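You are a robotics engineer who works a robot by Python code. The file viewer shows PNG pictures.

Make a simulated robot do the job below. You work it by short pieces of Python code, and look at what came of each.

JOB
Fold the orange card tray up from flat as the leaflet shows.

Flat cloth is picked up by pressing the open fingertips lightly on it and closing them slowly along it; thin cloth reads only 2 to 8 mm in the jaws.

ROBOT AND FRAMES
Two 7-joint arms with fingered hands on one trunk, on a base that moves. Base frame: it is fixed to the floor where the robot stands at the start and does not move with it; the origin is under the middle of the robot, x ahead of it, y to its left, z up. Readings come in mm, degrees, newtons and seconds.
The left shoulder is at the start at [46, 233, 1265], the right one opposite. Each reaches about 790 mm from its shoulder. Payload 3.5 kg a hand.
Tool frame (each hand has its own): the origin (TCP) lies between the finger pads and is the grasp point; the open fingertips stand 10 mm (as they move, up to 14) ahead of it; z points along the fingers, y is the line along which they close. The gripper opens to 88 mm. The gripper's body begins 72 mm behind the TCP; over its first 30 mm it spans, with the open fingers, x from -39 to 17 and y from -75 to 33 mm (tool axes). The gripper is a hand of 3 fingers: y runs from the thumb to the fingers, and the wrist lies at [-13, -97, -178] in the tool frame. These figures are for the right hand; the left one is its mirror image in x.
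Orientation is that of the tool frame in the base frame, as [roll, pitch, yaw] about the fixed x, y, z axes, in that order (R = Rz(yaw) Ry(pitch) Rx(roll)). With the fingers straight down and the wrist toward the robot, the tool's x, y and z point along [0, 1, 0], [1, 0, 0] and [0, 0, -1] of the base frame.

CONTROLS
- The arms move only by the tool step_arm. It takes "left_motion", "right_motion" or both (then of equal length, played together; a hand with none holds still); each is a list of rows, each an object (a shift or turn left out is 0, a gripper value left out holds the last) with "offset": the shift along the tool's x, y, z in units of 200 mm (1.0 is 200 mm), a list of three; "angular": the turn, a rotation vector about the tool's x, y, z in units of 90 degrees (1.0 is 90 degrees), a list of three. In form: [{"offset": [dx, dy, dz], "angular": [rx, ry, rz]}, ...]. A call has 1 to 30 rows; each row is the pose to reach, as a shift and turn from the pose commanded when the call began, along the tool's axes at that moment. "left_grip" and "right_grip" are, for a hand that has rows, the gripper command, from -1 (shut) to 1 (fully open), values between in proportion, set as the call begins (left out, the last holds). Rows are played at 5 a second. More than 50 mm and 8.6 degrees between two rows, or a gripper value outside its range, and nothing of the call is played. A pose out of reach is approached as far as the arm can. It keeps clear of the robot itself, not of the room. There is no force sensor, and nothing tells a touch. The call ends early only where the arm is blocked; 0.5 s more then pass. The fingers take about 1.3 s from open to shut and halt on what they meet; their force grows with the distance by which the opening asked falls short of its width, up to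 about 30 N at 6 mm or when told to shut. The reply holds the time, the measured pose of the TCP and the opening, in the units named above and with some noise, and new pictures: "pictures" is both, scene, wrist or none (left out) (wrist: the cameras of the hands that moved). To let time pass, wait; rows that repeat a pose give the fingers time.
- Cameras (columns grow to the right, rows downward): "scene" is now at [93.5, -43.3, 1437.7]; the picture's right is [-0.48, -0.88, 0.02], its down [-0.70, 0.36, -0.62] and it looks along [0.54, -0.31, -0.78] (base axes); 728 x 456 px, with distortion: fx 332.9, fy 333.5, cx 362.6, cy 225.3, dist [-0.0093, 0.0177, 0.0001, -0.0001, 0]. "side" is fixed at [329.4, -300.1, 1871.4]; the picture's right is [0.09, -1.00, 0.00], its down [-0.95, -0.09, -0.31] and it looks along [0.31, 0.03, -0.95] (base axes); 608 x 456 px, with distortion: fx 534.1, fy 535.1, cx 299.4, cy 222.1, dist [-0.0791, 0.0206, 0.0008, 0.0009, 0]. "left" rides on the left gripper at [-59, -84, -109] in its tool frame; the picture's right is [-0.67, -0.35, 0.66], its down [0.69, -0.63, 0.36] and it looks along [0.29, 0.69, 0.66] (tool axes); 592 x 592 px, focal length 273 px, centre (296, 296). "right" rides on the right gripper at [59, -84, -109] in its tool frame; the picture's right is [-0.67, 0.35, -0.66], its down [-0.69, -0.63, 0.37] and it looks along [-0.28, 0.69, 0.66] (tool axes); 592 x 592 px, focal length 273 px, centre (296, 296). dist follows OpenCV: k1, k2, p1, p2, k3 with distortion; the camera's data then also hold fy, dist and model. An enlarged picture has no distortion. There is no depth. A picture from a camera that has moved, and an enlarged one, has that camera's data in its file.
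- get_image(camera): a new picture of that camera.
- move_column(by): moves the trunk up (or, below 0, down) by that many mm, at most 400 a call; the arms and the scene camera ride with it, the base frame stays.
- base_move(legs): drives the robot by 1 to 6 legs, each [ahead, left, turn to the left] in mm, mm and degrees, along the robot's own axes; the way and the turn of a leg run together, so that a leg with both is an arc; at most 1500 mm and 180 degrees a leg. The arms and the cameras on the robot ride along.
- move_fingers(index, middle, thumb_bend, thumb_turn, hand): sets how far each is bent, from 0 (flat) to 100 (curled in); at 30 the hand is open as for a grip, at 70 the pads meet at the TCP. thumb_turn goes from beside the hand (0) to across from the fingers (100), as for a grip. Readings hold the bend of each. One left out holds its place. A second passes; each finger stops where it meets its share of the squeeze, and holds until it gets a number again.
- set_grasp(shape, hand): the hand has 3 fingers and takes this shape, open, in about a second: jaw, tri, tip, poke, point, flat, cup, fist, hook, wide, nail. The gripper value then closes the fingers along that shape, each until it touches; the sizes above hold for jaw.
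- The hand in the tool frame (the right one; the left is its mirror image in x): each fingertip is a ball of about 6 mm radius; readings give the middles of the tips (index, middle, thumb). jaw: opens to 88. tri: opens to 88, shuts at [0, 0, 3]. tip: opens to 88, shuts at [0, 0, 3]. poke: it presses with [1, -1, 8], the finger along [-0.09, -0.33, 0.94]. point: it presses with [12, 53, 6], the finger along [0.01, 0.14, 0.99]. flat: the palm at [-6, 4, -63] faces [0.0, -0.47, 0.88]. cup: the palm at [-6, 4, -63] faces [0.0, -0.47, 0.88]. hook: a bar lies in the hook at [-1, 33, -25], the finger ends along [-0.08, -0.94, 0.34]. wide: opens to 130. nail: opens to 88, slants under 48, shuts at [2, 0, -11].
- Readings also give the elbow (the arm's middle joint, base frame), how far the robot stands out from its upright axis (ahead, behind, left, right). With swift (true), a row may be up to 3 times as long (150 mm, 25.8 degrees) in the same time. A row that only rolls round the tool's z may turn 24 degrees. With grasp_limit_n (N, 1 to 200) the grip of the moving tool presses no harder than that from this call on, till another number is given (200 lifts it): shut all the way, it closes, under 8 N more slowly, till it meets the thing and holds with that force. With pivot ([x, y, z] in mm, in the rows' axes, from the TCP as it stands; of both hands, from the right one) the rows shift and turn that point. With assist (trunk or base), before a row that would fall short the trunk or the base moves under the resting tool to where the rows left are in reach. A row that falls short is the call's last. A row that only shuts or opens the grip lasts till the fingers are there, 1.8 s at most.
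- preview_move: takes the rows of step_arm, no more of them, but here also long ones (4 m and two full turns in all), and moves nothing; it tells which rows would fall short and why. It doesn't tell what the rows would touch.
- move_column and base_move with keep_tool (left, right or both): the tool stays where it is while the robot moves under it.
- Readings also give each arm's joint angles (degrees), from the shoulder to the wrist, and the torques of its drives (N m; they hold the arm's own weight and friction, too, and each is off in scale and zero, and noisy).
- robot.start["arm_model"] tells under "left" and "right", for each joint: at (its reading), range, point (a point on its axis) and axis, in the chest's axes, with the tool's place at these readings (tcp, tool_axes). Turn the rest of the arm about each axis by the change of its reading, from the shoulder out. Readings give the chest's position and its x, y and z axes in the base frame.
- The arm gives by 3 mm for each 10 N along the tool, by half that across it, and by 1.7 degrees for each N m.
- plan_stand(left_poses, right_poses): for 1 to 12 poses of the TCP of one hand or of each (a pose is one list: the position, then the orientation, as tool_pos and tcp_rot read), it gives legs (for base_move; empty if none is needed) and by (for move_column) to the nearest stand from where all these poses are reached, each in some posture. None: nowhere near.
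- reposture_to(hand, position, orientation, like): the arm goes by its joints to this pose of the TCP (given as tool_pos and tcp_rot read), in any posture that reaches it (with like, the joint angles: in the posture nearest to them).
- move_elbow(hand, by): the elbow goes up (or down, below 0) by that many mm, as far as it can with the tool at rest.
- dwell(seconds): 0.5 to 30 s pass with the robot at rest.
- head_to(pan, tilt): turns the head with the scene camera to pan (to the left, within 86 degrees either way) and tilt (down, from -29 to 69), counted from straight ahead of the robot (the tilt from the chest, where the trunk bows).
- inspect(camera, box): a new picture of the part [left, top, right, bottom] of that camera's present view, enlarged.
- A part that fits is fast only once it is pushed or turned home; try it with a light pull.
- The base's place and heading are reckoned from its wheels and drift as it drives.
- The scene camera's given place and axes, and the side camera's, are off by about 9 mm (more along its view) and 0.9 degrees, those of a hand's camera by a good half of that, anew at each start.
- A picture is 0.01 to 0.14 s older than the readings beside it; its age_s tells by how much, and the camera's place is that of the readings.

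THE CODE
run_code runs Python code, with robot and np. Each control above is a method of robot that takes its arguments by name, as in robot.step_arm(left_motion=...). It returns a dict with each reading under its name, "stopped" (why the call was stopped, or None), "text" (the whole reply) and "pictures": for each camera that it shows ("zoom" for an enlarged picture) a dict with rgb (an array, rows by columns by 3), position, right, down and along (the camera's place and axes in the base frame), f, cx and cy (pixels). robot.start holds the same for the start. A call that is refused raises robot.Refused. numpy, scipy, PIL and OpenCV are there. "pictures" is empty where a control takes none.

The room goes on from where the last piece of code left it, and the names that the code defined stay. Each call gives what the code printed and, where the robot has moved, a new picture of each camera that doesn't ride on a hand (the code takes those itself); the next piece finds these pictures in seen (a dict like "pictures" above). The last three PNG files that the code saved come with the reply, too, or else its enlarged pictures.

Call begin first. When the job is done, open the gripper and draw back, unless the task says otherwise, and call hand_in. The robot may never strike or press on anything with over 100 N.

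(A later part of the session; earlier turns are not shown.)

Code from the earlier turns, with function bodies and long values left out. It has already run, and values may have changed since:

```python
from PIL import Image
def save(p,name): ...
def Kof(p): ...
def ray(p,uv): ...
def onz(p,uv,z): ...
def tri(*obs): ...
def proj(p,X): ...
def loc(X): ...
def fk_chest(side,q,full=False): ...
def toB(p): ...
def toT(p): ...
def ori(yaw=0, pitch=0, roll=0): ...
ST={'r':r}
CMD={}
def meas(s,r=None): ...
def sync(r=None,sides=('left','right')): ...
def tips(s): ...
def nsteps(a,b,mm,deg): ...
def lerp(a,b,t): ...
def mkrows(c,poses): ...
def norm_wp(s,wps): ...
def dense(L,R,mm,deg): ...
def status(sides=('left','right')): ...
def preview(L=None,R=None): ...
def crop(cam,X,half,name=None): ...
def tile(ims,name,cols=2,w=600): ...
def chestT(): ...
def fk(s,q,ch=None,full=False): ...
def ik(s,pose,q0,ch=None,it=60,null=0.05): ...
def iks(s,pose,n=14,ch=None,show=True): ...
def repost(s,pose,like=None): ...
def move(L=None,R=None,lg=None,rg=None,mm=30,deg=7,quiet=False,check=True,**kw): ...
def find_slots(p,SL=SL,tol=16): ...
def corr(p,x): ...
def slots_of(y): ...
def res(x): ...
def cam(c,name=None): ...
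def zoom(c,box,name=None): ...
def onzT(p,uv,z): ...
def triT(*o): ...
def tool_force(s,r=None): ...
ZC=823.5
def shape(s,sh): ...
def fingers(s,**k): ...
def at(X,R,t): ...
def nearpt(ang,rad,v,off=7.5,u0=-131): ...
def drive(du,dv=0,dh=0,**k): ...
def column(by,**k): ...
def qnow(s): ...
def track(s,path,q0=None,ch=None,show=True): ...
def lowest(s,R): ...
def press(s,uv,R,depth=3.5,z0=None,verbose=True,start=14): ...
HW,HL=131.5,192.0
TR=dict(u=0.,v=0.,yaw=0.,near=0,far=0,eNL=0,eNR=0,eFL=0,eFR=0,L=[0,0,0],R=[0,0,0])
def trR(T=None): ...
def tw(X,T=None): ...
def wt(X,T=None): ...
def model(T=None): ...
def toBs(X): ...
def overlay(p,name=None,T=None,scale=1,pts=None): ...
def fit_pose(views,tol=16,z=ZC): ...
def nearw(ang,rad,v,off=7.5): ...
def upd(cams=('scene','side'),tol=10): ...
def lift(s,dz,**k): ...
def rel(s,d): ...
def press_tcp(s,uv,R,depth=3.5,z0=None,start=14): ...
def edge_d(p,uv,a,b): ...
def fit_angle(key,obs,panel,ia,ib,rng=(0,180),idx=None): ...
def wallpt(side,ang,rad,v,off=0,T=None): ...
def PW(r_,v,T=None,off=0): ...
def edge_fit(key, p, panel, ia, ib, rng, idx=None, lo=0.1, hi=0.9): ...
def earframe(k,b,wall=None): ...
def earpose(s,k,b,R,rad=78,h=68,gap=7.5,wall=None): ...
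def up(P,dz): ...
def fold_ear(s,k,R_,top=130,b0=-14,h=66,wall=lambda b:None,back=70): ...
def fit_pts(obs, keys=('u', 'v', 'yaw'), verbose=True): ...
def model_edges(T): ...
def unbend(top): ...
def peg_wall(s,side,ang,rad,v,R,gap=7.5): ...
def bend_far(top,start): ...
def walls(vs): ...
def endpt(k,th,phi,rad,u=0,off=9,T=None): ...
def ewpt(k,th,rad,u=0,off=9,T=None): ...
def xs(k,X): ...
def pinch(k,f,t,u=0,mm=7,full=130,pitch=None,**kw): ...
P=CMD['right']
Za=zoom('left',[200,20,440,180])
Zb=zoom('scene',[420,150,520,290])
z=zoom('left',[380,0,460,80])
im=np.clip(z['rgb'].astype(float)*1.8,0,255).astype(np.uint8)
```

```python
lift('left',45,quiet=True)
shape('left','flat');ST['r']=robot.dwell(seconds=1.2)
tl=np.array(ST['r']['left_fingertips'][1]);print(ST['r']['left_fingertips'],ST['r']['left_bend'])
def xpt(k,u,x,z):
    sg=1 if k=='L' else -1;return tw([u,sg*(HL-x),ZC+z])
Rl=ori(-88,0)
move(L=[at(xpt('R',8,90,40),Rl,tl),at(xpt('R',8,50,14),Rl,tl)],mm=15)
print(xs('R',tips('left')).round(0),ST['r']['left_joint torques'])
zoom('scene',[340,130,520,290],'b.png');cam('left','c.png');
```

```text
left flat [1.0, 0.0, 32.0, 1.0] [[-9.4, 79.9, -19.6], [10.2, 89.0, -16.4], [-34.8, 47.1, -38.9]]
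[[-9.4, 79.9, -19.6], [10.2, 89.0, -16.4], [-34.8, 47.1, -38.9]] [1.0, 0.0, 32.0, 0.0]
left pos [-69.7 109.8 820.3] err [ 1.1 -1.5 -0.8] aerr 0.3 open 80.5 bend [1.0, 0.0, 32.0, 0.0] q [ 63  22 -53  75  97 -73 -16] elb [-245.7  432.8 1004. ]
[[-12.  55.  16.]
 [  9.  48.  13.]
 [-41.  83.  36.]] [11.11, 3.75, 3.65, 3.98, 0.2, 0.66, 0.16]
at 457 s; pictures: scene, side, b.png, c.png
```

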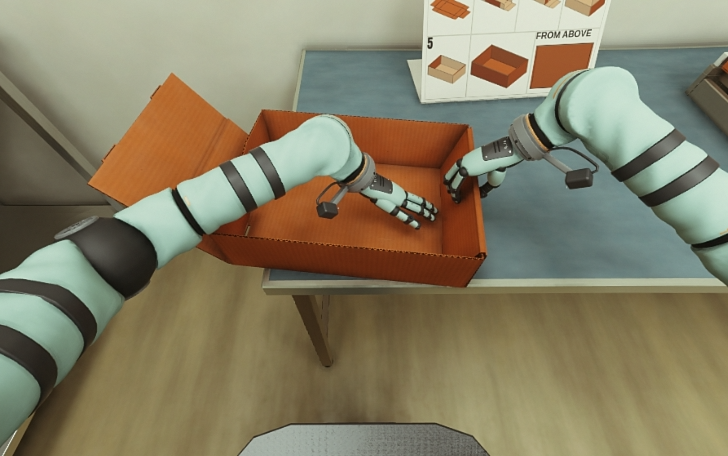

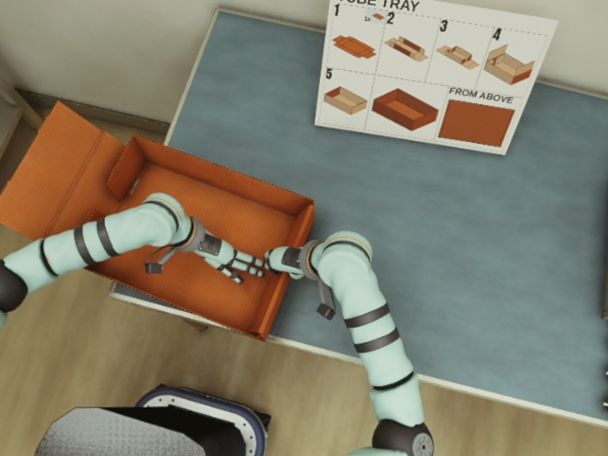

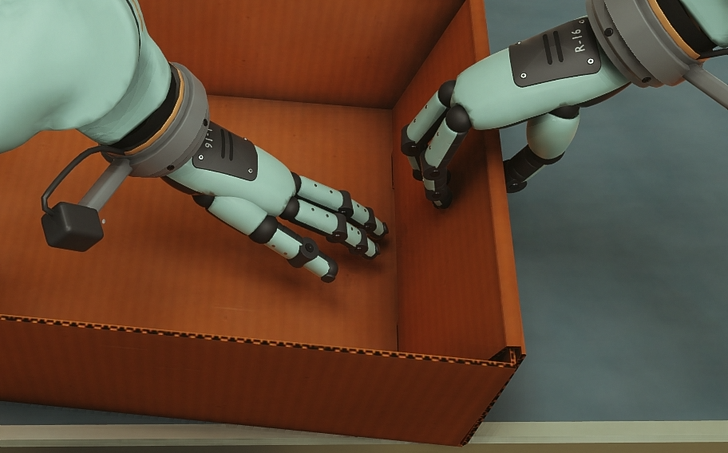

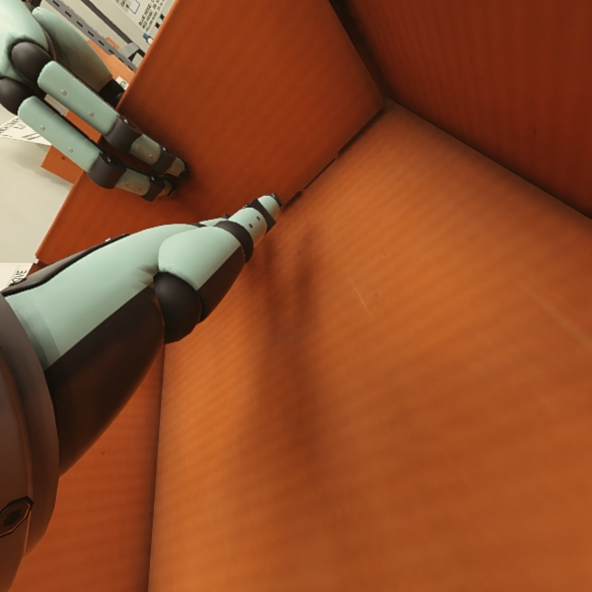

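```python
def force(s,t0,X):
    q=qnow(s);p,R,P,AX=fk(s,q,None,True)
    J=np.cross(AX,X-P)/1000;dt=np.array(ST['r'][s+'_joint torques'])-t0
    w=np.array([1,1,1.5,1.5,4,4,6.])
    return np.linalg.lstsq(J*w[:,None],dt*w,rcond=None)[0]
move(L=at(xpt('R',6,44,14),Rl,tl),mm=3,quiet=True)
t0=np.array(ST['r']['left_joint torques']);t0r=np.array(ST['r']['right_joint torques'])
for x in (40,36,32,28,24):
    move(L=at(xpt('R',6,x,14),Rl,tl),mm=3,quiet=True)
    F=force('left',t0,tips('left')[1])
    print(x,'L',xs('R',tips('left'))[:2].round(0).tolist(),ST['r']['left_bend'][:2],'F',F,'R',xs('R',tips('right'))[:,1:].round(0).tolist(),ST['r']['right_opening'],force('right',t0r,tips('right')[2]))
    if np.linalg.norm(F)>25: break
zoom('scene',[340,130,520,290],'b.png');zoom('left',[230,60,430,260],'c.png');
```

```text
40 L [[-12.0, 47.0, 17.0], [8.0, 40.0, 14.0]] [1.0, 0.0] F [-0.3 -0.4 -0.3] R [[20.0, 68.0], [21.0, 68.0], [-6.0, 70.0]] 15.6 [-0.1 -0.1  0.1]
36 L [[-14.0, 43.0, 19.0], [5.0, 38.0, 14.0]] [1.0, 1.0] F [-0.2 -5.  -2. ] R [[18.0, 68.0], [20.0, 68.0], [-6.0, 69.0]] 14.6 [-0.7  2.1  0.3]
32 L [[-13.0, 40.0, 20.0], [5.0, 36.0, 14.0]] [1.0, 2.0] F [ 0.4 -9.9 -4.6] R [[18.0, 68.0], [17.0, 68.0], [-7.0, 69.0]] 13.3 [-1.3  4.8  0.7]
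28 L [[-13.0, 38.0, 19.0], [7.0, 33.0, 13.0]] [1.0, 0.0] F [ -0.1 -10.   -2. ] R [[14.0, 68.0], [15.0, 68.0], [-10.0, 69.0]] 13.2 [-1.1  7.   0.5]
24 L [[-13.0, 34.0, 17.0], [6.0, 28.0, 11.0]] [1.0, 0.0] F [ -0.8 -11.4  -0.8] R [[14.0, 69.0], [15.0, 69.0], [-9.0, 68.0]] 12.7 [-1.8  7.8  1. ]
at 463 s; pictures: scene, side, b.png, c.png
```

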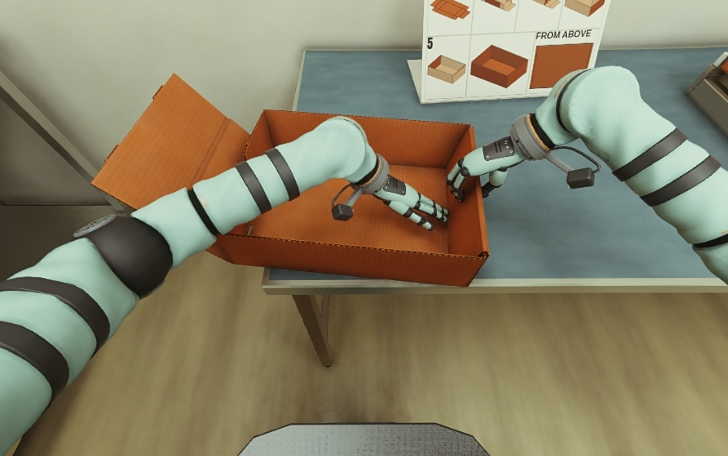

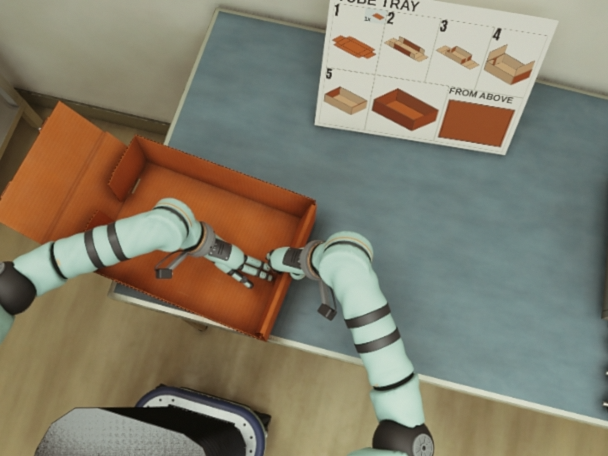

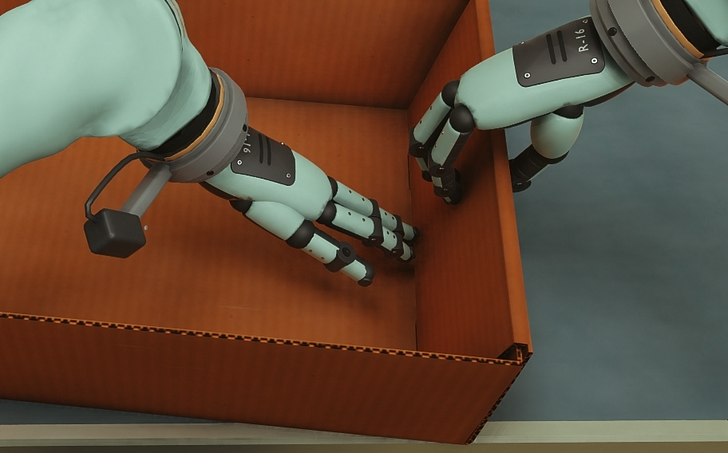

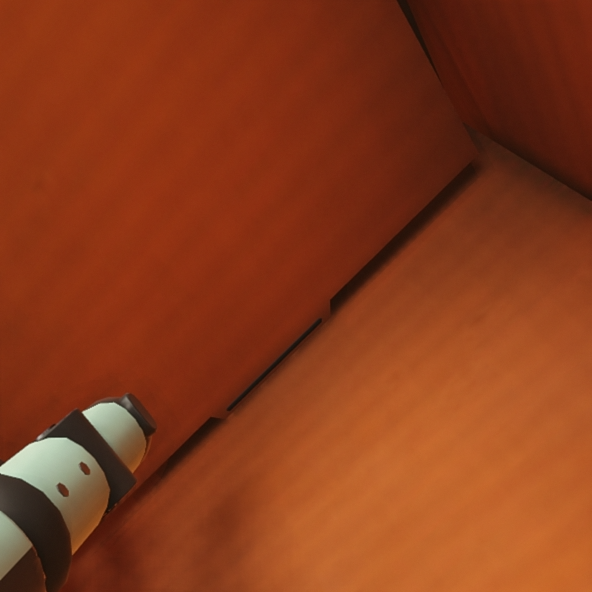

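```python
for x in (20,17,14,11,8,5):
    move(L=at(xpt('R',6,x,15),Rl,tl),mm=3,quiet=True)
    F=force('left',t0,tips('left')[1])
    print(x,'L',xs('R',tips('left'))[:2].round(0).tolist(),ST['r']['left_bend'][:2],'F',F,'R',xs('R',tips('right'))[:,1:].round(0).tolist(),ST['r']['right_opening'],force('right',t0r,tips('right')[2]))
    if np.linalg.norm(F)>20: break
zoom('scene',[340,130,520,290],'b.png');zoom('left',[230,60,430,260],'c.png');
```

```text
20 L [[-12.0, 30.0, 19.0], [8.0, 26.0, 17.0]] [1.0, 2.0] F [ -2.3 -12.2   0.2] R [[12.0, 68.0], [13.0, 68.0], [-9.0, 68.0]] 12.0 [-1.9  8.3  1.1]
17 L [[-13.0, 27.0, 19.0], [6.0, 23.0, 15.0]] [1.0, 2.0] F [ -2.3 -15.6  -2.9] R [[12.0, 68.0], [13.0, 68.0], [-8.0, 68.0]] 11.6 [-1.7  9.9  1.4]
14 L [[-12.0, 23.0, 18.0], [8.0, 18.0, 14.0]] [1.0, 1.0] F [ -2.6 -15.   -1.5] R [[11.0, 67.0], [12.0, 67.0], [-8.0, 67.0]] 10.8 [-2.3 10.1  2.4]
11 L [[-13.0, 20.0, 18.0], [7.0, 14.0, 14.0]] [1.0, 0.0] F [ -3.8 -14.1   0.3] R [[9.0, 67.0], [12.0, 68.0], [-6.0, 69.0]] 11.6 [-2.4 11.3  2.9]
8 L [[-12.0, 18.0, 18.0], [7.0, 12.0, 13.0]] [1.0, 0.0] F [ -4.3 -16.4  -0.5] R [[9.0, 67.0], [12.0, 68.0], [-7.0, 69.0]] 11.6 [-3.2 12.9  3.9]
5 L [[-13.0, 16.0, 20.0], [7.0, 11.0, 15.0]] [1.0, 2.0] F [ -3.4 -19.5  -2.9] R [[7.0, 67.0], [11.0, 68.0], [-8.0, 69.0]] 10.9 [-5.2 14.6  4.5]
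at 467 s; pictures: scene, side, b.png, c.png
```

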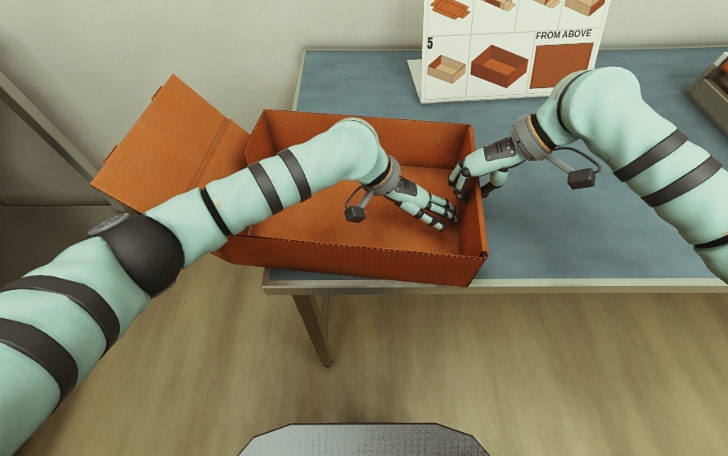

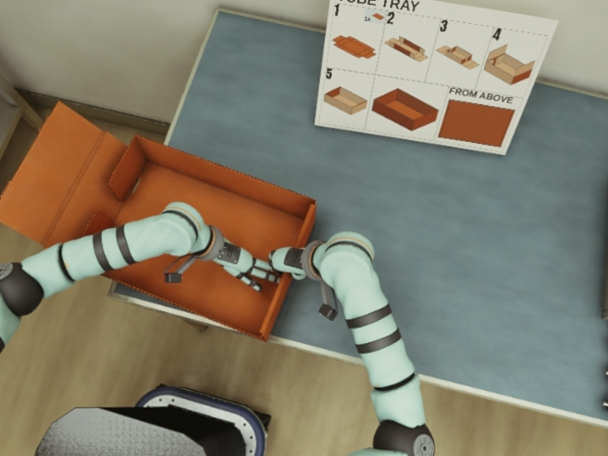

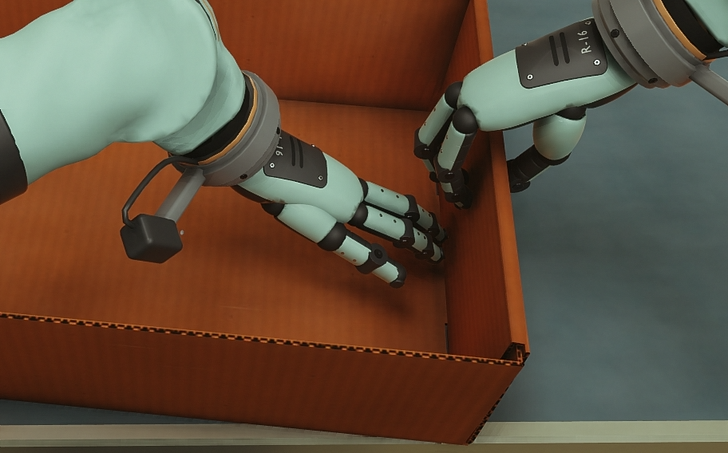

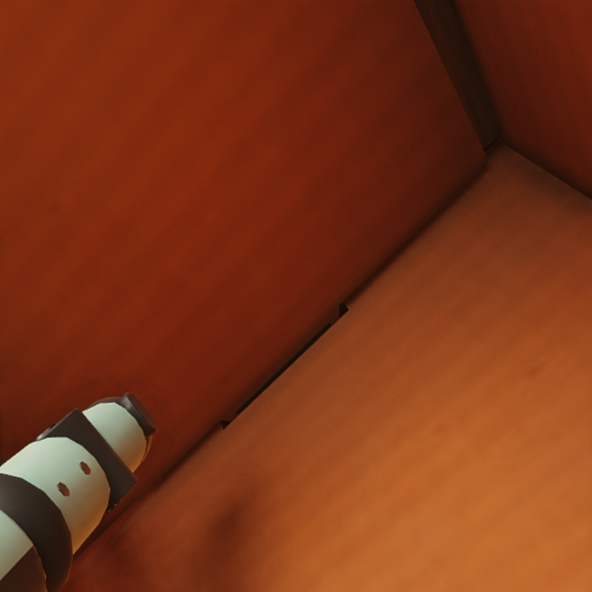

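```python
move(L=[at(xpt('R',6,25,16),Rl,tl),at(xpt('R',6,70,30),Rl,tl)],mm=8,quiet=True)
P=CMD['right']
move(R=[P]*6,rg=-0.2,quiet=True)
move(R=[rel('right',[0,0,90])],mm=15,quiet=True)
move(R=([-90,-170,1010],ori(70,0)),quiet=True)
ST['r']=robot.dwell(seconds=1.0)
def bright(z,name,k=1.6): Image.fromarray(np.clip(z['rgb'].astype(float)*k,0,255).astype(np.uint8)).save(name)
bright(zoom('scene',[420,150,520,290]),'a.png');bright(zoom('left',[250,50,410,210]),'b.png');cam('right','c.png');
```

```text
at 478 s; pictures: scene, side, a.png, b.png, c.png
```

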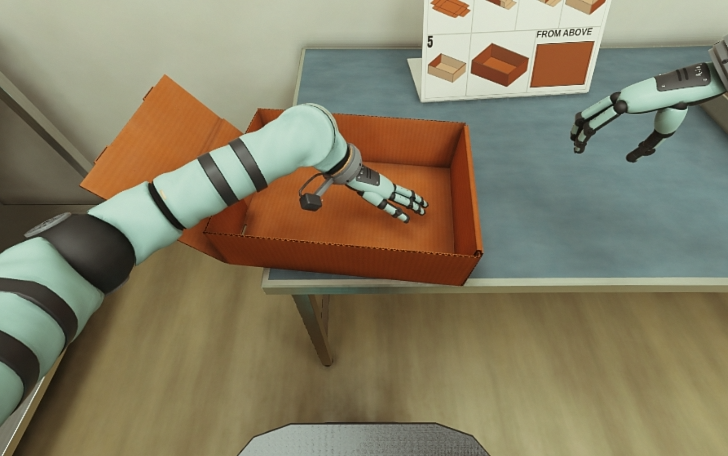

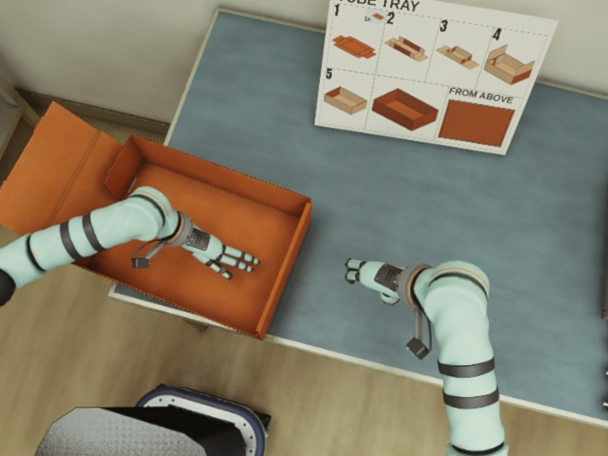

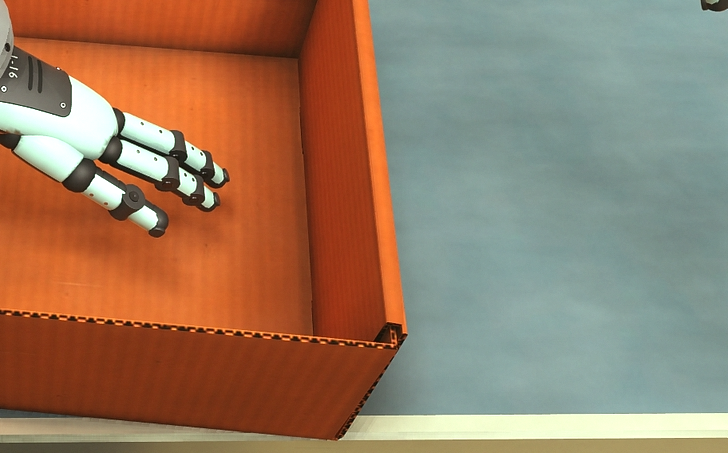

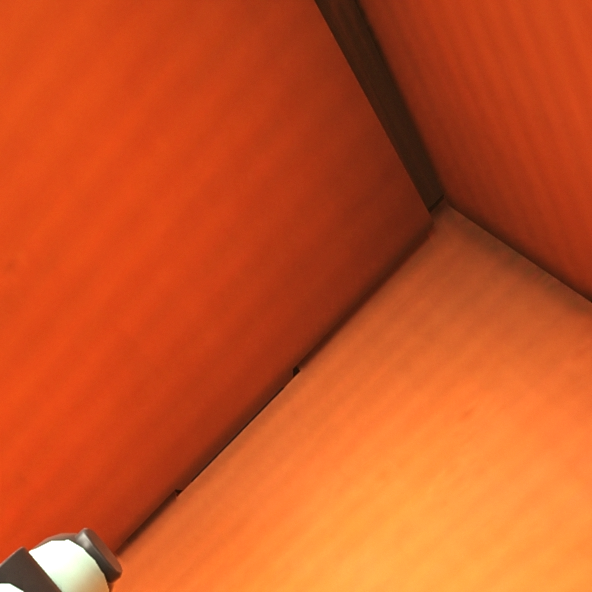

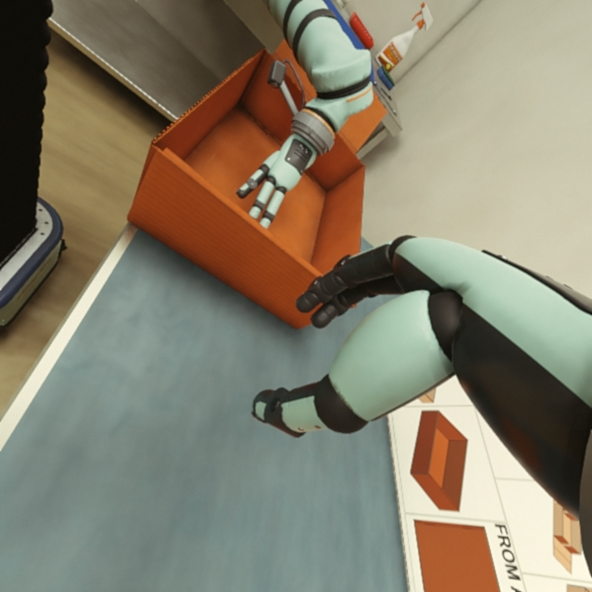

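```python
move(L=[rel('left',[0,0,170]),([-150,330,1090],ori(-60,0))],quiet=True)
TR['R']=[90,90,90];TR['near']=89;TR['far']=85
vs=[cam('scene'),cam('side')]
Zs=zoom('side',[20,100,330,350],'a.png');Zn=zoom('scene',[190,90,500,300],'b.png')
overlay(Zn,'c.png');status()
```

```text
left pos [-149.1  328.2 1091. ] err [ 0.9 -1.8  1. ] aerr 0.3 open 80.5 bend [1.0, 0.0, 32.0, 0.0] q [ 70  79 -36 123 126 -82  26] elb [-339.6  648.5 1183.5]
right pos [ -89.9 -170.7 1011.3] err [ 0.1 -0.7  1.3] aerr 0.1 open 50.2 bend [46.0, 47.0, 49.0, 100.0] q [ 46  74 -19  95 137 -98 -15] elb [-374.8 -347.3 1108.1]
at 481 s; pictures: scene, side, a.png, b.png, c.png
```

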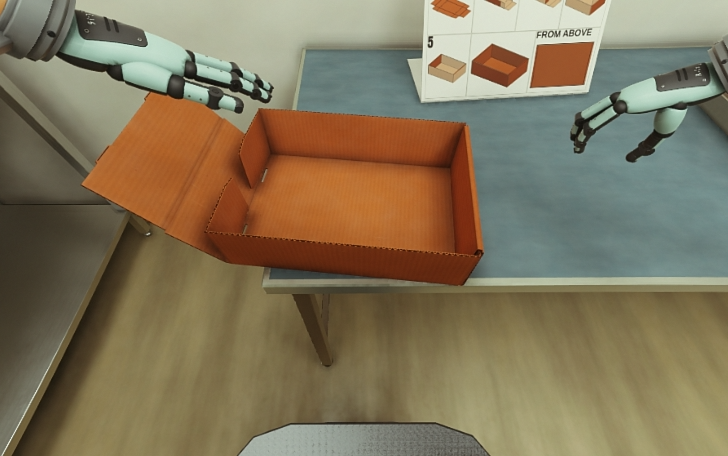

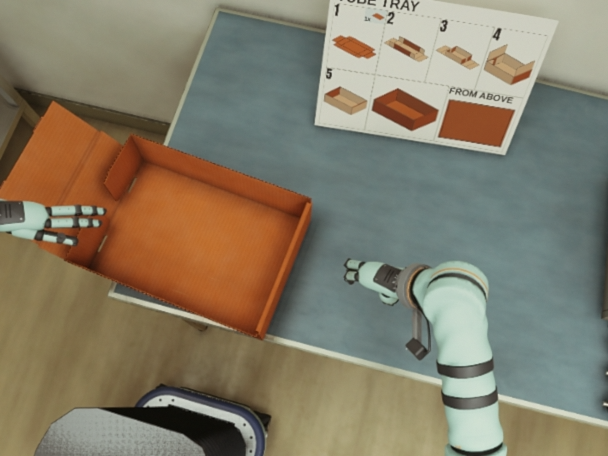

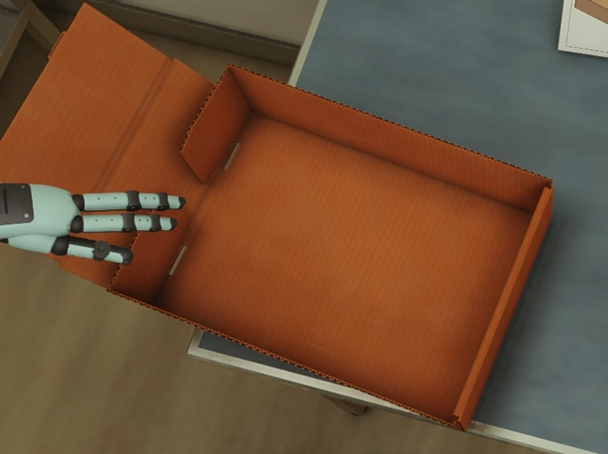

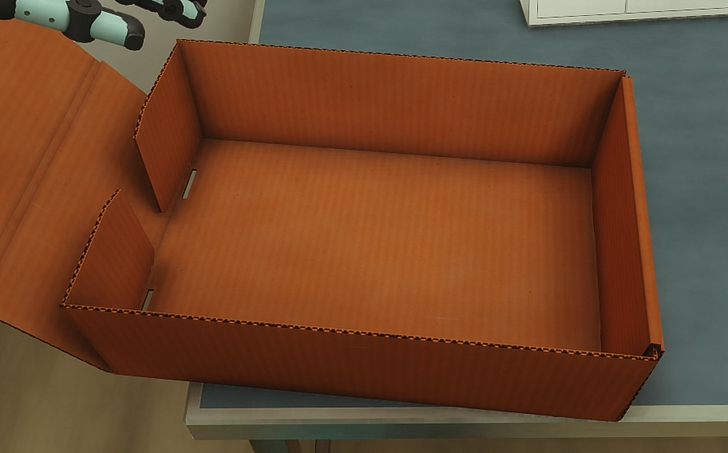

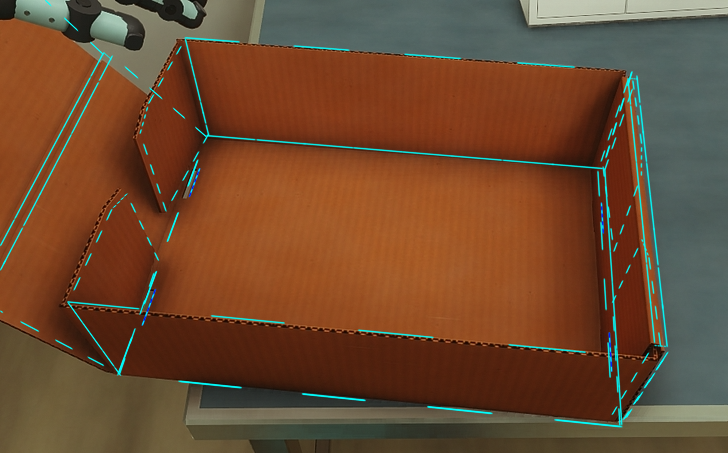

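```python
ob=[(Zn,(179,41),'far',1),(Zn,(625,72),'far',2),(Zn,(63,304),'near',1),(Zn,(660,357),'near',2),(Zn,(203,138),'floor',0),
    (Zs,(230,66),'far',1),(Zs,(551,180),'far',2),(Zs,(108,290),'near',1),(Zs,(459,426),'near',2),(Zs,(251,113),'floor',0),
    (Zn,(185,198),'slot0',0),(Zn,(194,170),'slot0',1),(Zs,(227,167),'slot0',0),(Zs,(239,142),'slot0',1),(Zs,(184,248),'slot1',0),(Zs,(172,274),'slot1',1)]
fit_pts(ob,keys=('u','v','yaw','near','far'))
shape('right','jaw')
def PE(k,z,T=None,x=3,u=0):
    T=T or TR;sg=1 if k=='L' else -1
    return (tw([u,sg*(HL-x),ZC+z],T),ori(T['yaw']-90*sg))
move(R=[PE('R',160)],rg=0.1,quiet=True)
move(R=[PE('R',85)],mm=15,quiet=True)
move(R=[CMD['right']]*6,rg=-1,grasp_limit_n=15)
T1=dict(TR);T1.update(u=-18,v=35,yaw=0)
move(R=[PE('R',85,T1)],mm=8,deg=1)
TR.update(T1)
overlay(cam('scene'),'a.png',scale=1.4);overlay(cam('side'),'b.png',scale=1.4);
```

```text
{'u': -49.3, 'v': 167.8, 'yaw': -6.1, 'near': 89.0, 'far': 86.6} rms 1.4
right jaw [30.0, 30.0, 35.0, 97.0] [[5.5, 50.2, 1.8], [-9.1, 50.2, 2.8], [-0.1, -50.1, 0.5]]
right pos [-71.3 -20.5 908.7] err [-1.8 -0.3  0.2] aerr 0.2 open 8.6 bend [70.0, 68.0, 66.0, 100.0] q [ 51  50 -32  93 119 -94 -18] elb [-311.4 -268.7 1032.1]
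right pos [ -19.6 -154.8  909.1] err [-1.6 -0.8  0.6] aerr 0.3 open 7.1 bend [70.0, 68.0, 67.0, 100.0] q [  57   53  -29   63  134 -111  -42] elb [-298.9 -272.7 1061.3]
at 493 s; pictures: scene, side, a.png, b.png
```

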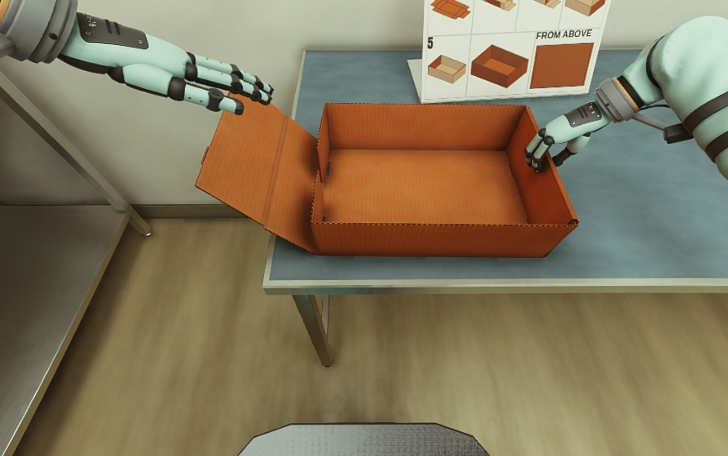

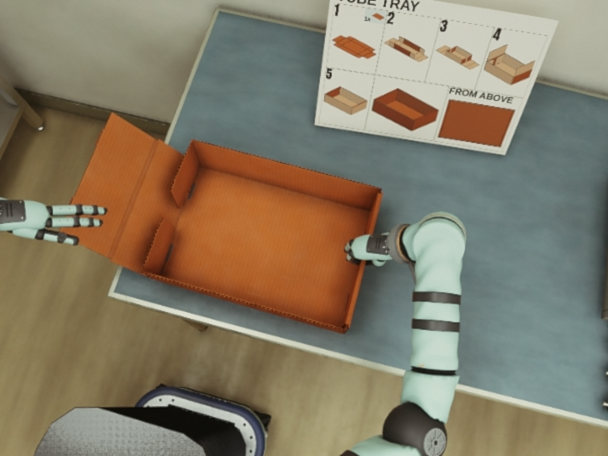

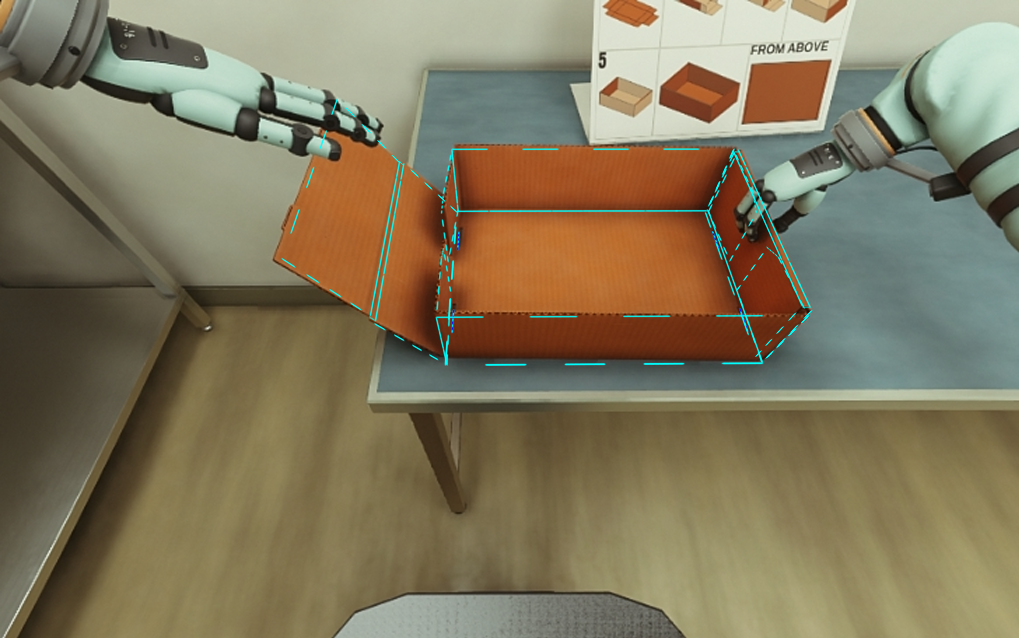

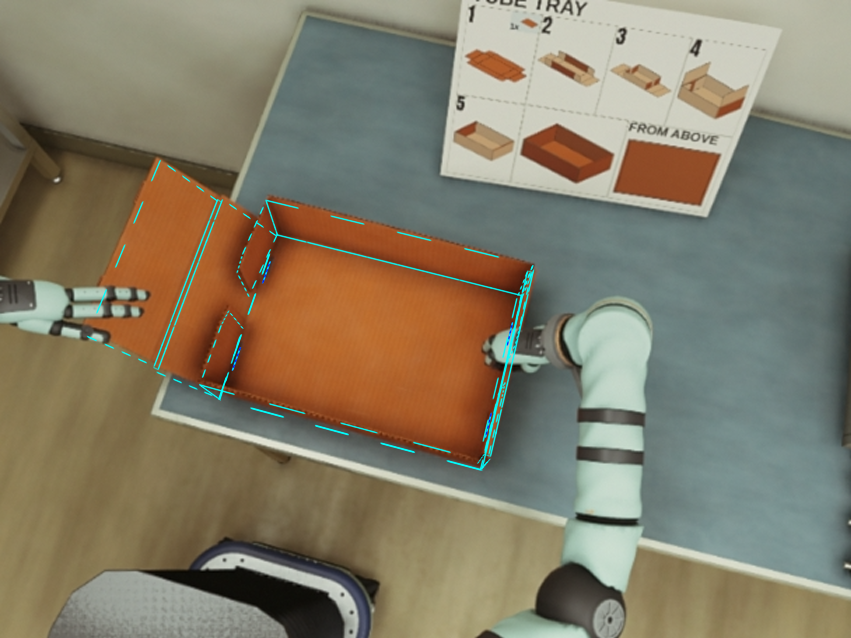

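```python
move(R=[CMD['right']]*5,rg=0.1,quiet=True,grasp_limit_n=200)
move(R=[rel('right',[0,0,110])],mm=20,quiet=True)
move(R=([-90,-120,1040],ori(65)),L=([-150,520,1090],ori(-65)),quiet=True)
drive(-5,-110)
shape('right','wide')
Zs=zoom('side',[70,100,400,350],'a.png');Zn=zoom('scene',[130,50,530,280],'b.png')
fit_pose([cam('scene'),cam('side')],9)
```

```text
base [-581.2   51.7    0. ] -0.6199999999999992
right wide [13.0, 15.0, 0.0, 100.0] [[4.6, 69.9, -12.1], [-9.4, 71.1, -11.5], [-0.5, -70.8, -12.2]]
Traceback (most recent call last):
  File "code79", line 8, in <module>
    fit_pose([cam('scene'),cam('side')],9)
    ~~~~~~~~^^^^^^^^^^^^^^^^^^^^^^^^^^^^^^
  File "code21", line 47, in fit_pose
    s=least_squares(rs,[TR['u'],TR['v'],TR['yaw']],loss='soft_l1');print('fit',s.x,len(ob),'rms %.1f'%np.sqrt(np.mean(s.fun**2)));return s.x
  File "code21", line 46, in rs
    S=slots_of([x[0],x[1],z,x[2],69.05,186.5]);return np.concatenate([proj(p,toB(S[i]))[0]-uv for p,i,uv in ob])
                                                      ~~~~~~~~~~~~~~^^^^^^^^^^^^^^^^^^^^^^^^^^^^^^^^^^^^^^^^^^^^
ValueError: need at least one array to concatenate
at 503 s; pictures: scene, side, a.png, b.png
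```

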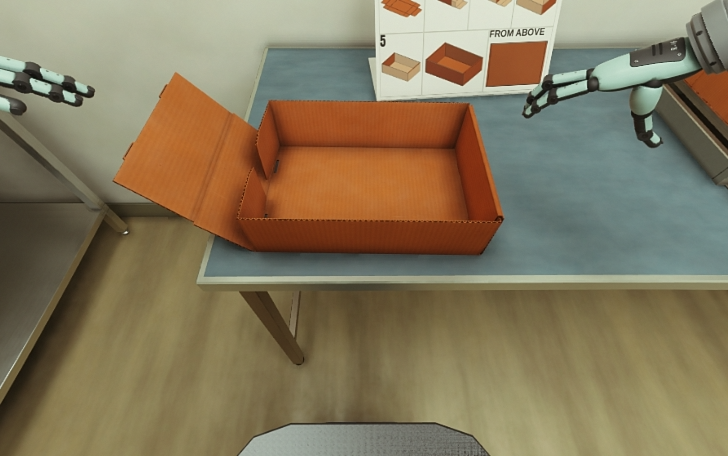

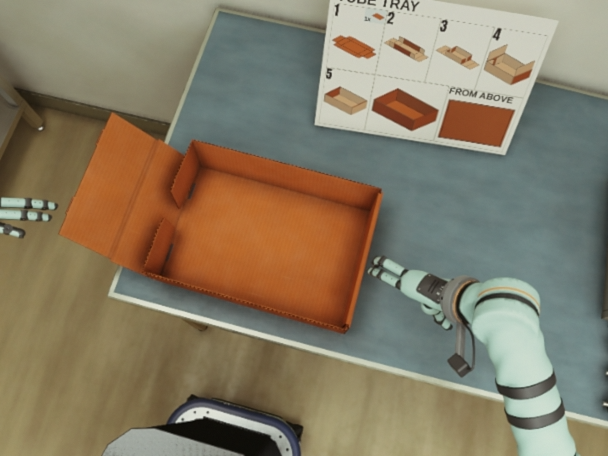

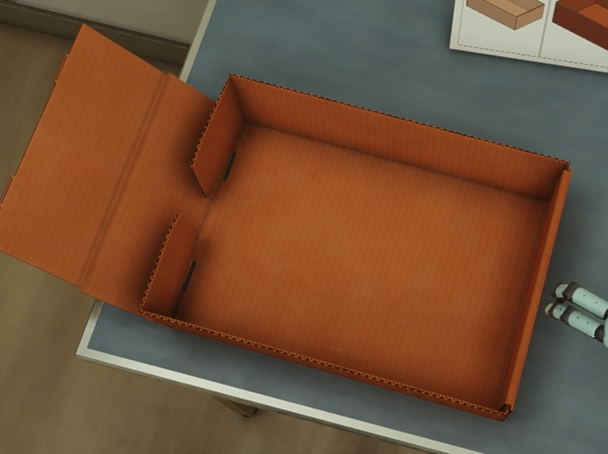

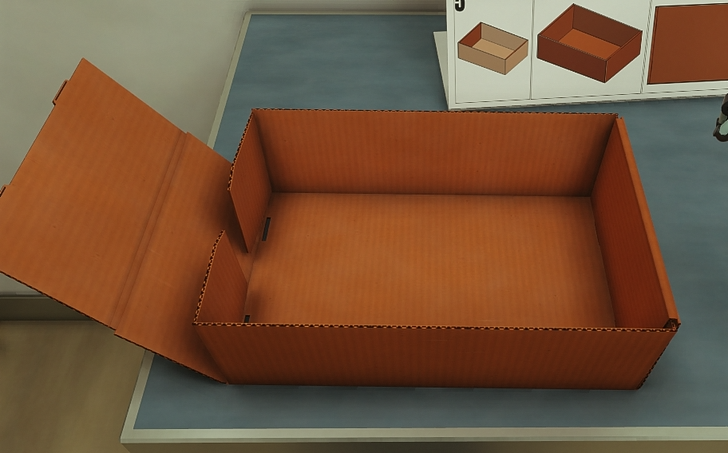

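```python
obN=[(Zn,(252,109),'far',1),(Zn,(618,115),'far',2),(Zn,(194,323),'near',1),(Zn,(676,330),'near',2),(Zn,(273,192),'floor',0),(Zn,(264,240),'slot0',0),(Zn,(269,218),'slot0',1),
     (Zn,(82,58),'L2',1),(Zn,(189,132),'L0',1),(Zn,(114,335),'L0',2)]
obS=[(Zs,(230,74),'far',1),(Zs,(570,163),'far',2),(Zs,(141,311),'near',1),(Zs,(507,414),'near',2),(Zs,(245,123),'floor',0),(Zs,(226,180),'slot0',0),(Zs,(235,153),'slot0',1),(Zs,(194,261),'slot1',0),(Zs,(184,291),'slot1',1),(Zs,(82,25),'L2',1),(Zs,(172,74),'L0',1),(Zs,(82,292),'L0',2)]
fit_pts(obS+obN,keys=('u','v','yaw','near','far','L0','L1'))
fit_pts(obS);fit_pts(obN)
c=tw([8,-22,0]);Rr=ori(62)
move(R=[([c[0]-20,c[1]-30,1020],Rr),([c[0],c[1],950],Rr)],quiet=True)
press_tcp('right',c[:2],Rr,depth=7)
tl=np.array(ST['r']['left_fingertips'][1]);R2=ori(-80,8)
move(L=[at(endpt('L',54,4,150,-45,45),R2,tl),at(endpt('L',54,4,80,-45,30),R2,tl)],quiet=True)
move(L=[at(endpt('L',a,b,79,-45),R2,tl) for a,b in ((54,4),(62,14),(72,20),(82,20),(89,21))],mm=10)
TR['L']=[89,10,10]
overlay(zoom('scene',[130,50,400,280]),'a.png');overlay(cam('right'),'b.png');
```

```text
{'u': -15.6, 'v': 32.1, 'yaw': -1.2, 'near': 89.1, 'far': 85.6, 'L0': 50.2, 'L1': -1.9} rms 1.4
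{'u': -15.3, 'v': 33.2, 'yaw': -1.1} rms 1.2
{'u': -16.0, 'v': 31.1, 'yaw': -1.4} rms 1.0
right press: e0 [ 2.8 -0.3 -0.2] e [0.7 0.3 5. ] tips [[21.4, 74.4, 828.9], [34.0, 68.9, 829.1], [-41.0, -53.5, 827.9]] dtq [-6.5 -0.5 -2.4 -2.6 -0.5 -0.6 -0.1] [12.0, 14.0, 0.0, 100.0]
left pos [-79.8 292.  989.9] err [0.9 3.  0.6] aerr 0.3 open 80.5 bend [1.0, 1.0, 32.0, 0.0] q [ 51  68 -29  95 138 -87 -25] elb [-344.9  531.3 1094.4]
at 516 s; pictures: scene, side, a.png, b.png
```

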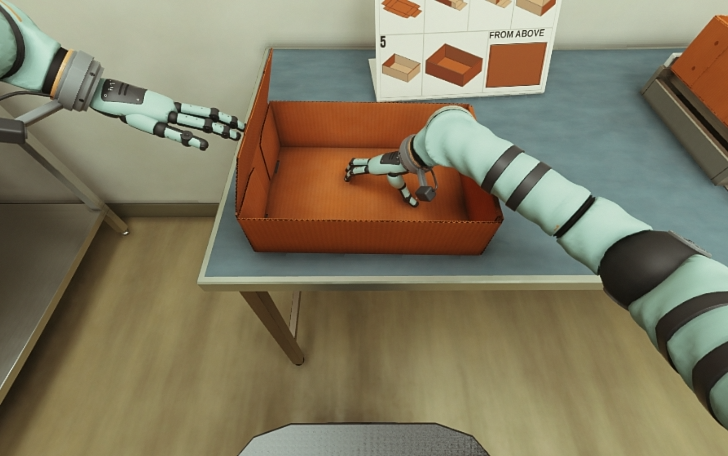

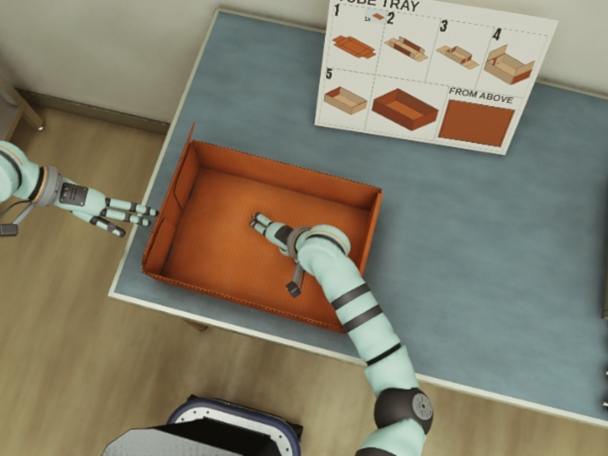

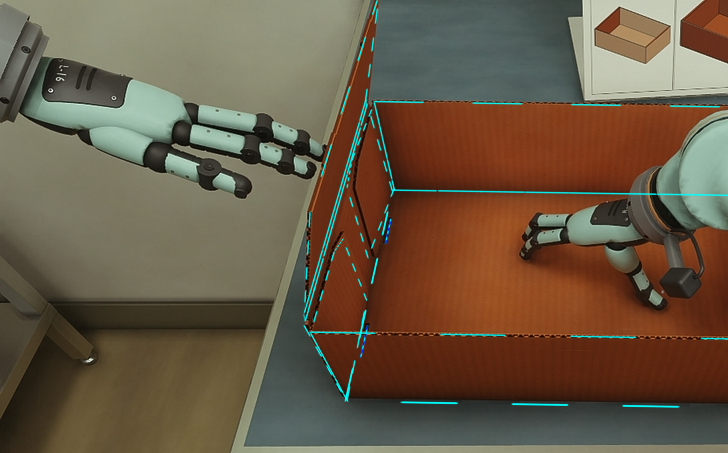

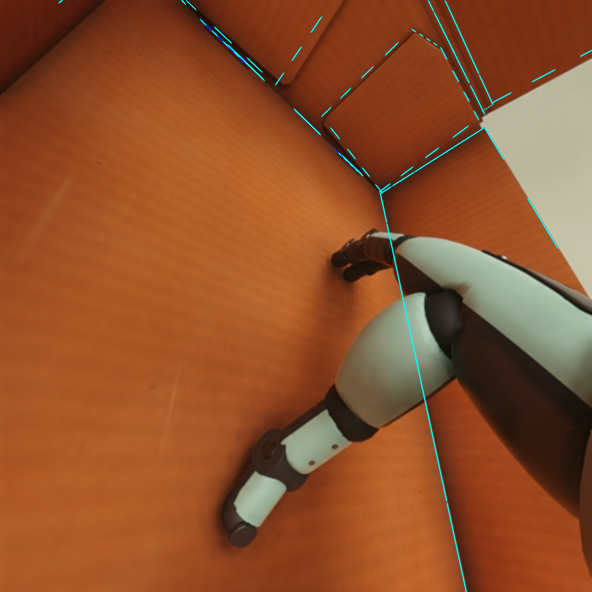

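```python
move(L=[at(endpt('L',90,b,r_,u_,off=10),Rx,tl) for b,r_,u_,Rx in ((32,78,-42,R2),(45,77,-38,ori(-84,5)),(58,75,-34,ori(-88,2)),(70,73,-28,ori(-91,0)),(82,71,-22,ori(-91,-4)),(92,69,-18,ori(-91,-8)))],mm=9)
fingers('left',thumb_bend=0)
fingers('left',thumb_turn=100)
for i in range(5):
    ST['r']=robot.dwell(seconds=0.6)
    if ST['r']['left_bend'][3]>93: break
print(ST['r']['left_bend'],xs('L',tips('left')))
zoom('scene',[130,50,400,280],'a.png');bright(zoom('right',[200,0,500,240]),'b.png',1.5)
```

```text
left pos [-37.7 239.5 941.8] err [ 1.   0.4 -0.3] aerr 0.8 open 80.5 bend [1.0, 0.0, 32.0, 0.0] q [ 67  52 -44  80 129 -99 -24] elb [-269.   459.  1091.3]
left [1.0, 0.0, 14.0, 6.0] [[-9.4, 79.9, -19.6], [11.4, 89.4, -17.2], [-90.9, -30.4, -71.3]]
left [1.0, 1.0, 2.0, 58.0] [[-9.4, 79.9, -19.6], [10.3, 89.2, -16.2], [-50.6, -63.6, -20.0]]
[1.0, 1.0, 1.0, 95.0] [[-35.4  65.9 129.2]
 [-15.7  74.6 124.6]
 [-28.1 -80.4 134.7]]
at 523 s; pictures: scene, side, a.png, b.png
```

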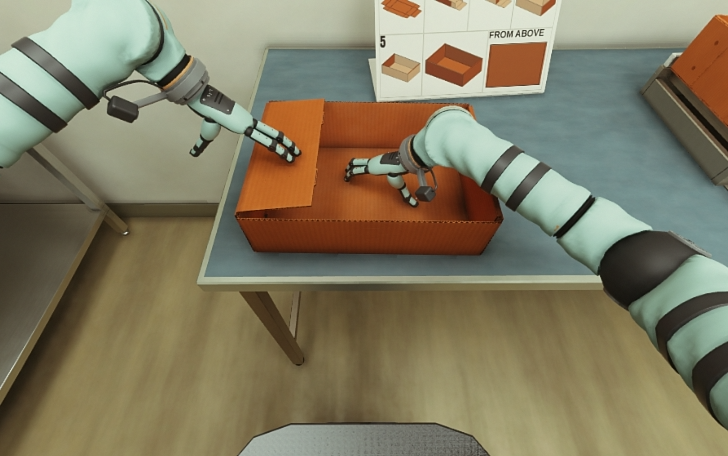

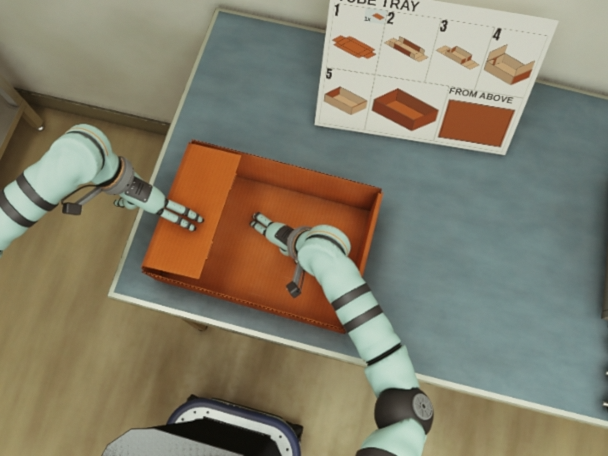

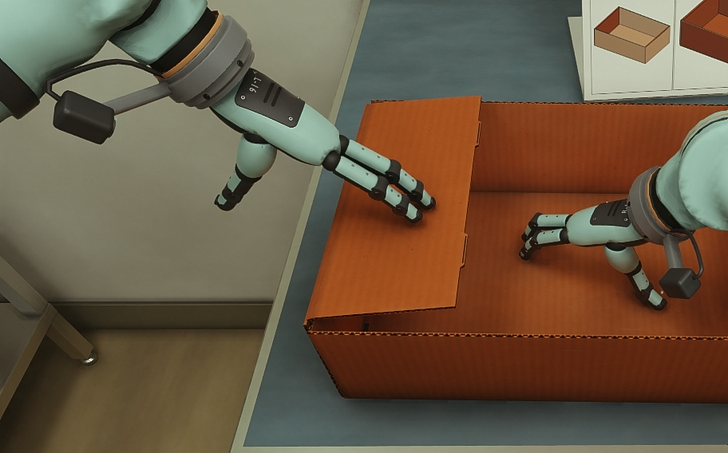

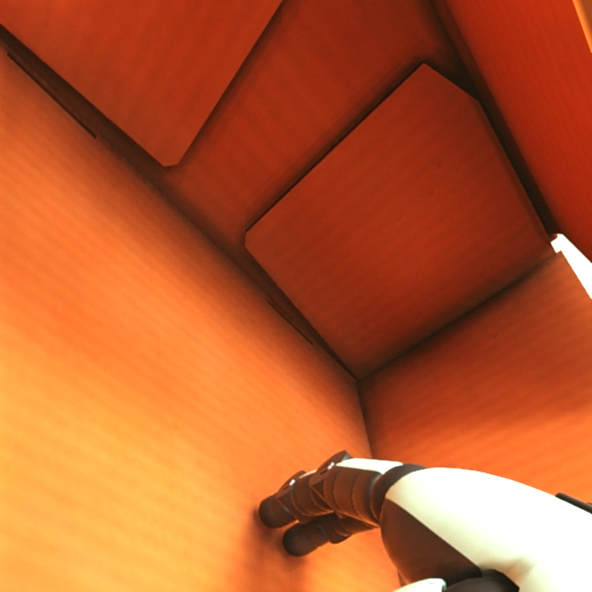

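```python
move(L=rel('left',trR()@[8,-8,2]),mm=6,quiet=True)
shape('left','wide');print(xs('L',tips('left')))
pinch('L',(78,123),(-64,118),u=-8)
pinch('L',(80,121),(-42,106),u=-4)
pinch('L',(80,118),(-24,98))
pinch('L',(79,106),(-17,89))
pinch('L',(72,94),(-15,83))
bright(zoom('right',[150,0,500,280]),'a.png',1.5)
pinch('L',(62,83),(-14,77))
pinch('L',(48,75),(-13,72))
zoom('scene',[170,70,400,270],'b.png');bright(zoom('right',[150,0,500,280]),'c.png',1.5)
```

```text
left wide [12.0, 15.0, 0.0, 100.0] [[-4.4, 71.3, -13.2], [8.4, 71.0, -12.6], [0.1, -70.6, -12.6]]
[[-22.6  64.9 124.7]
 [ -9.8  64.5 124.1]
 [-18.9 -75.8 142.8]]
op 130->129 tips(u,x,z) [[-11.0, 77.0, 124.0], [3.0, 75.0, 121.0], [-7.0, -65.0, 118.0]] err [ 1.   1.5 -0.1] [12.0, 16.0, 0.0, 100.0] [0.21, 0.51, 0.15]
op 111->114 tips(u,x,z) [[-8.0, 79.0, 123.0], [6.0, 81.0, 123.0], [-3.0, -45.0, 108.0]] err [0.9 0.1 1. ] [22.0, 21.0, 0.0, 100.0] [-0.09, 0.29, 0.15]
op 94->91 tips(u,x,z) [[-3.0, 85.0, 120.0], [11.0, 80.0, 116.0], [3.0, -30.0, 99.0]] err [ 2.4  0.8 -1. ] [22.0, 28.0, 16.0, 97.0] [0.26, 0.51, 0.14]
op 85->88 tips(u,x,z) [[-5.0, 81.0, 107.0], [8.0, 80.0, 105.0], [-1.0, -17.0, 90.0]] err [-0.4 -1.   0.2] [30.0, 31.0, 30.0, 97.0] [0.22, 0.37, 0.12]
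op 76->69 tips(u,x,z) [[-2.0, 50.0, 89.0], [12.0, 55.0, 91.0], [1.0, -7.0, 82.0]] err [ 1.3  5.4 -0.2] [49.0, 46.0, 37.0, 99.0] [1.88, 1.45, 0.24]
op 64->49 tips(u,x,z) [[-4.0, 51.0, 84.0], [11.0, 54.0, 85.0], [1.0, -8.0, 79.0]] err [0.8 1.5 1.9] [49.0, 47.0, 48.0, 100.0] [0.46, 0.58, 0.07]
op 49->46 tips(u,x,z) [[-4.0, 50.0, 77.0], [10.0, 50.0, 77.0], [0.0, -9.0, 74.0]] err [ 0.1 -1.4  1.7] [48.0, 47.0, 49.0, 100.0] [-0.47, 0.07, 0.06]
at 534 s; pictures: scene, side, a.png, b.png, c.png
```

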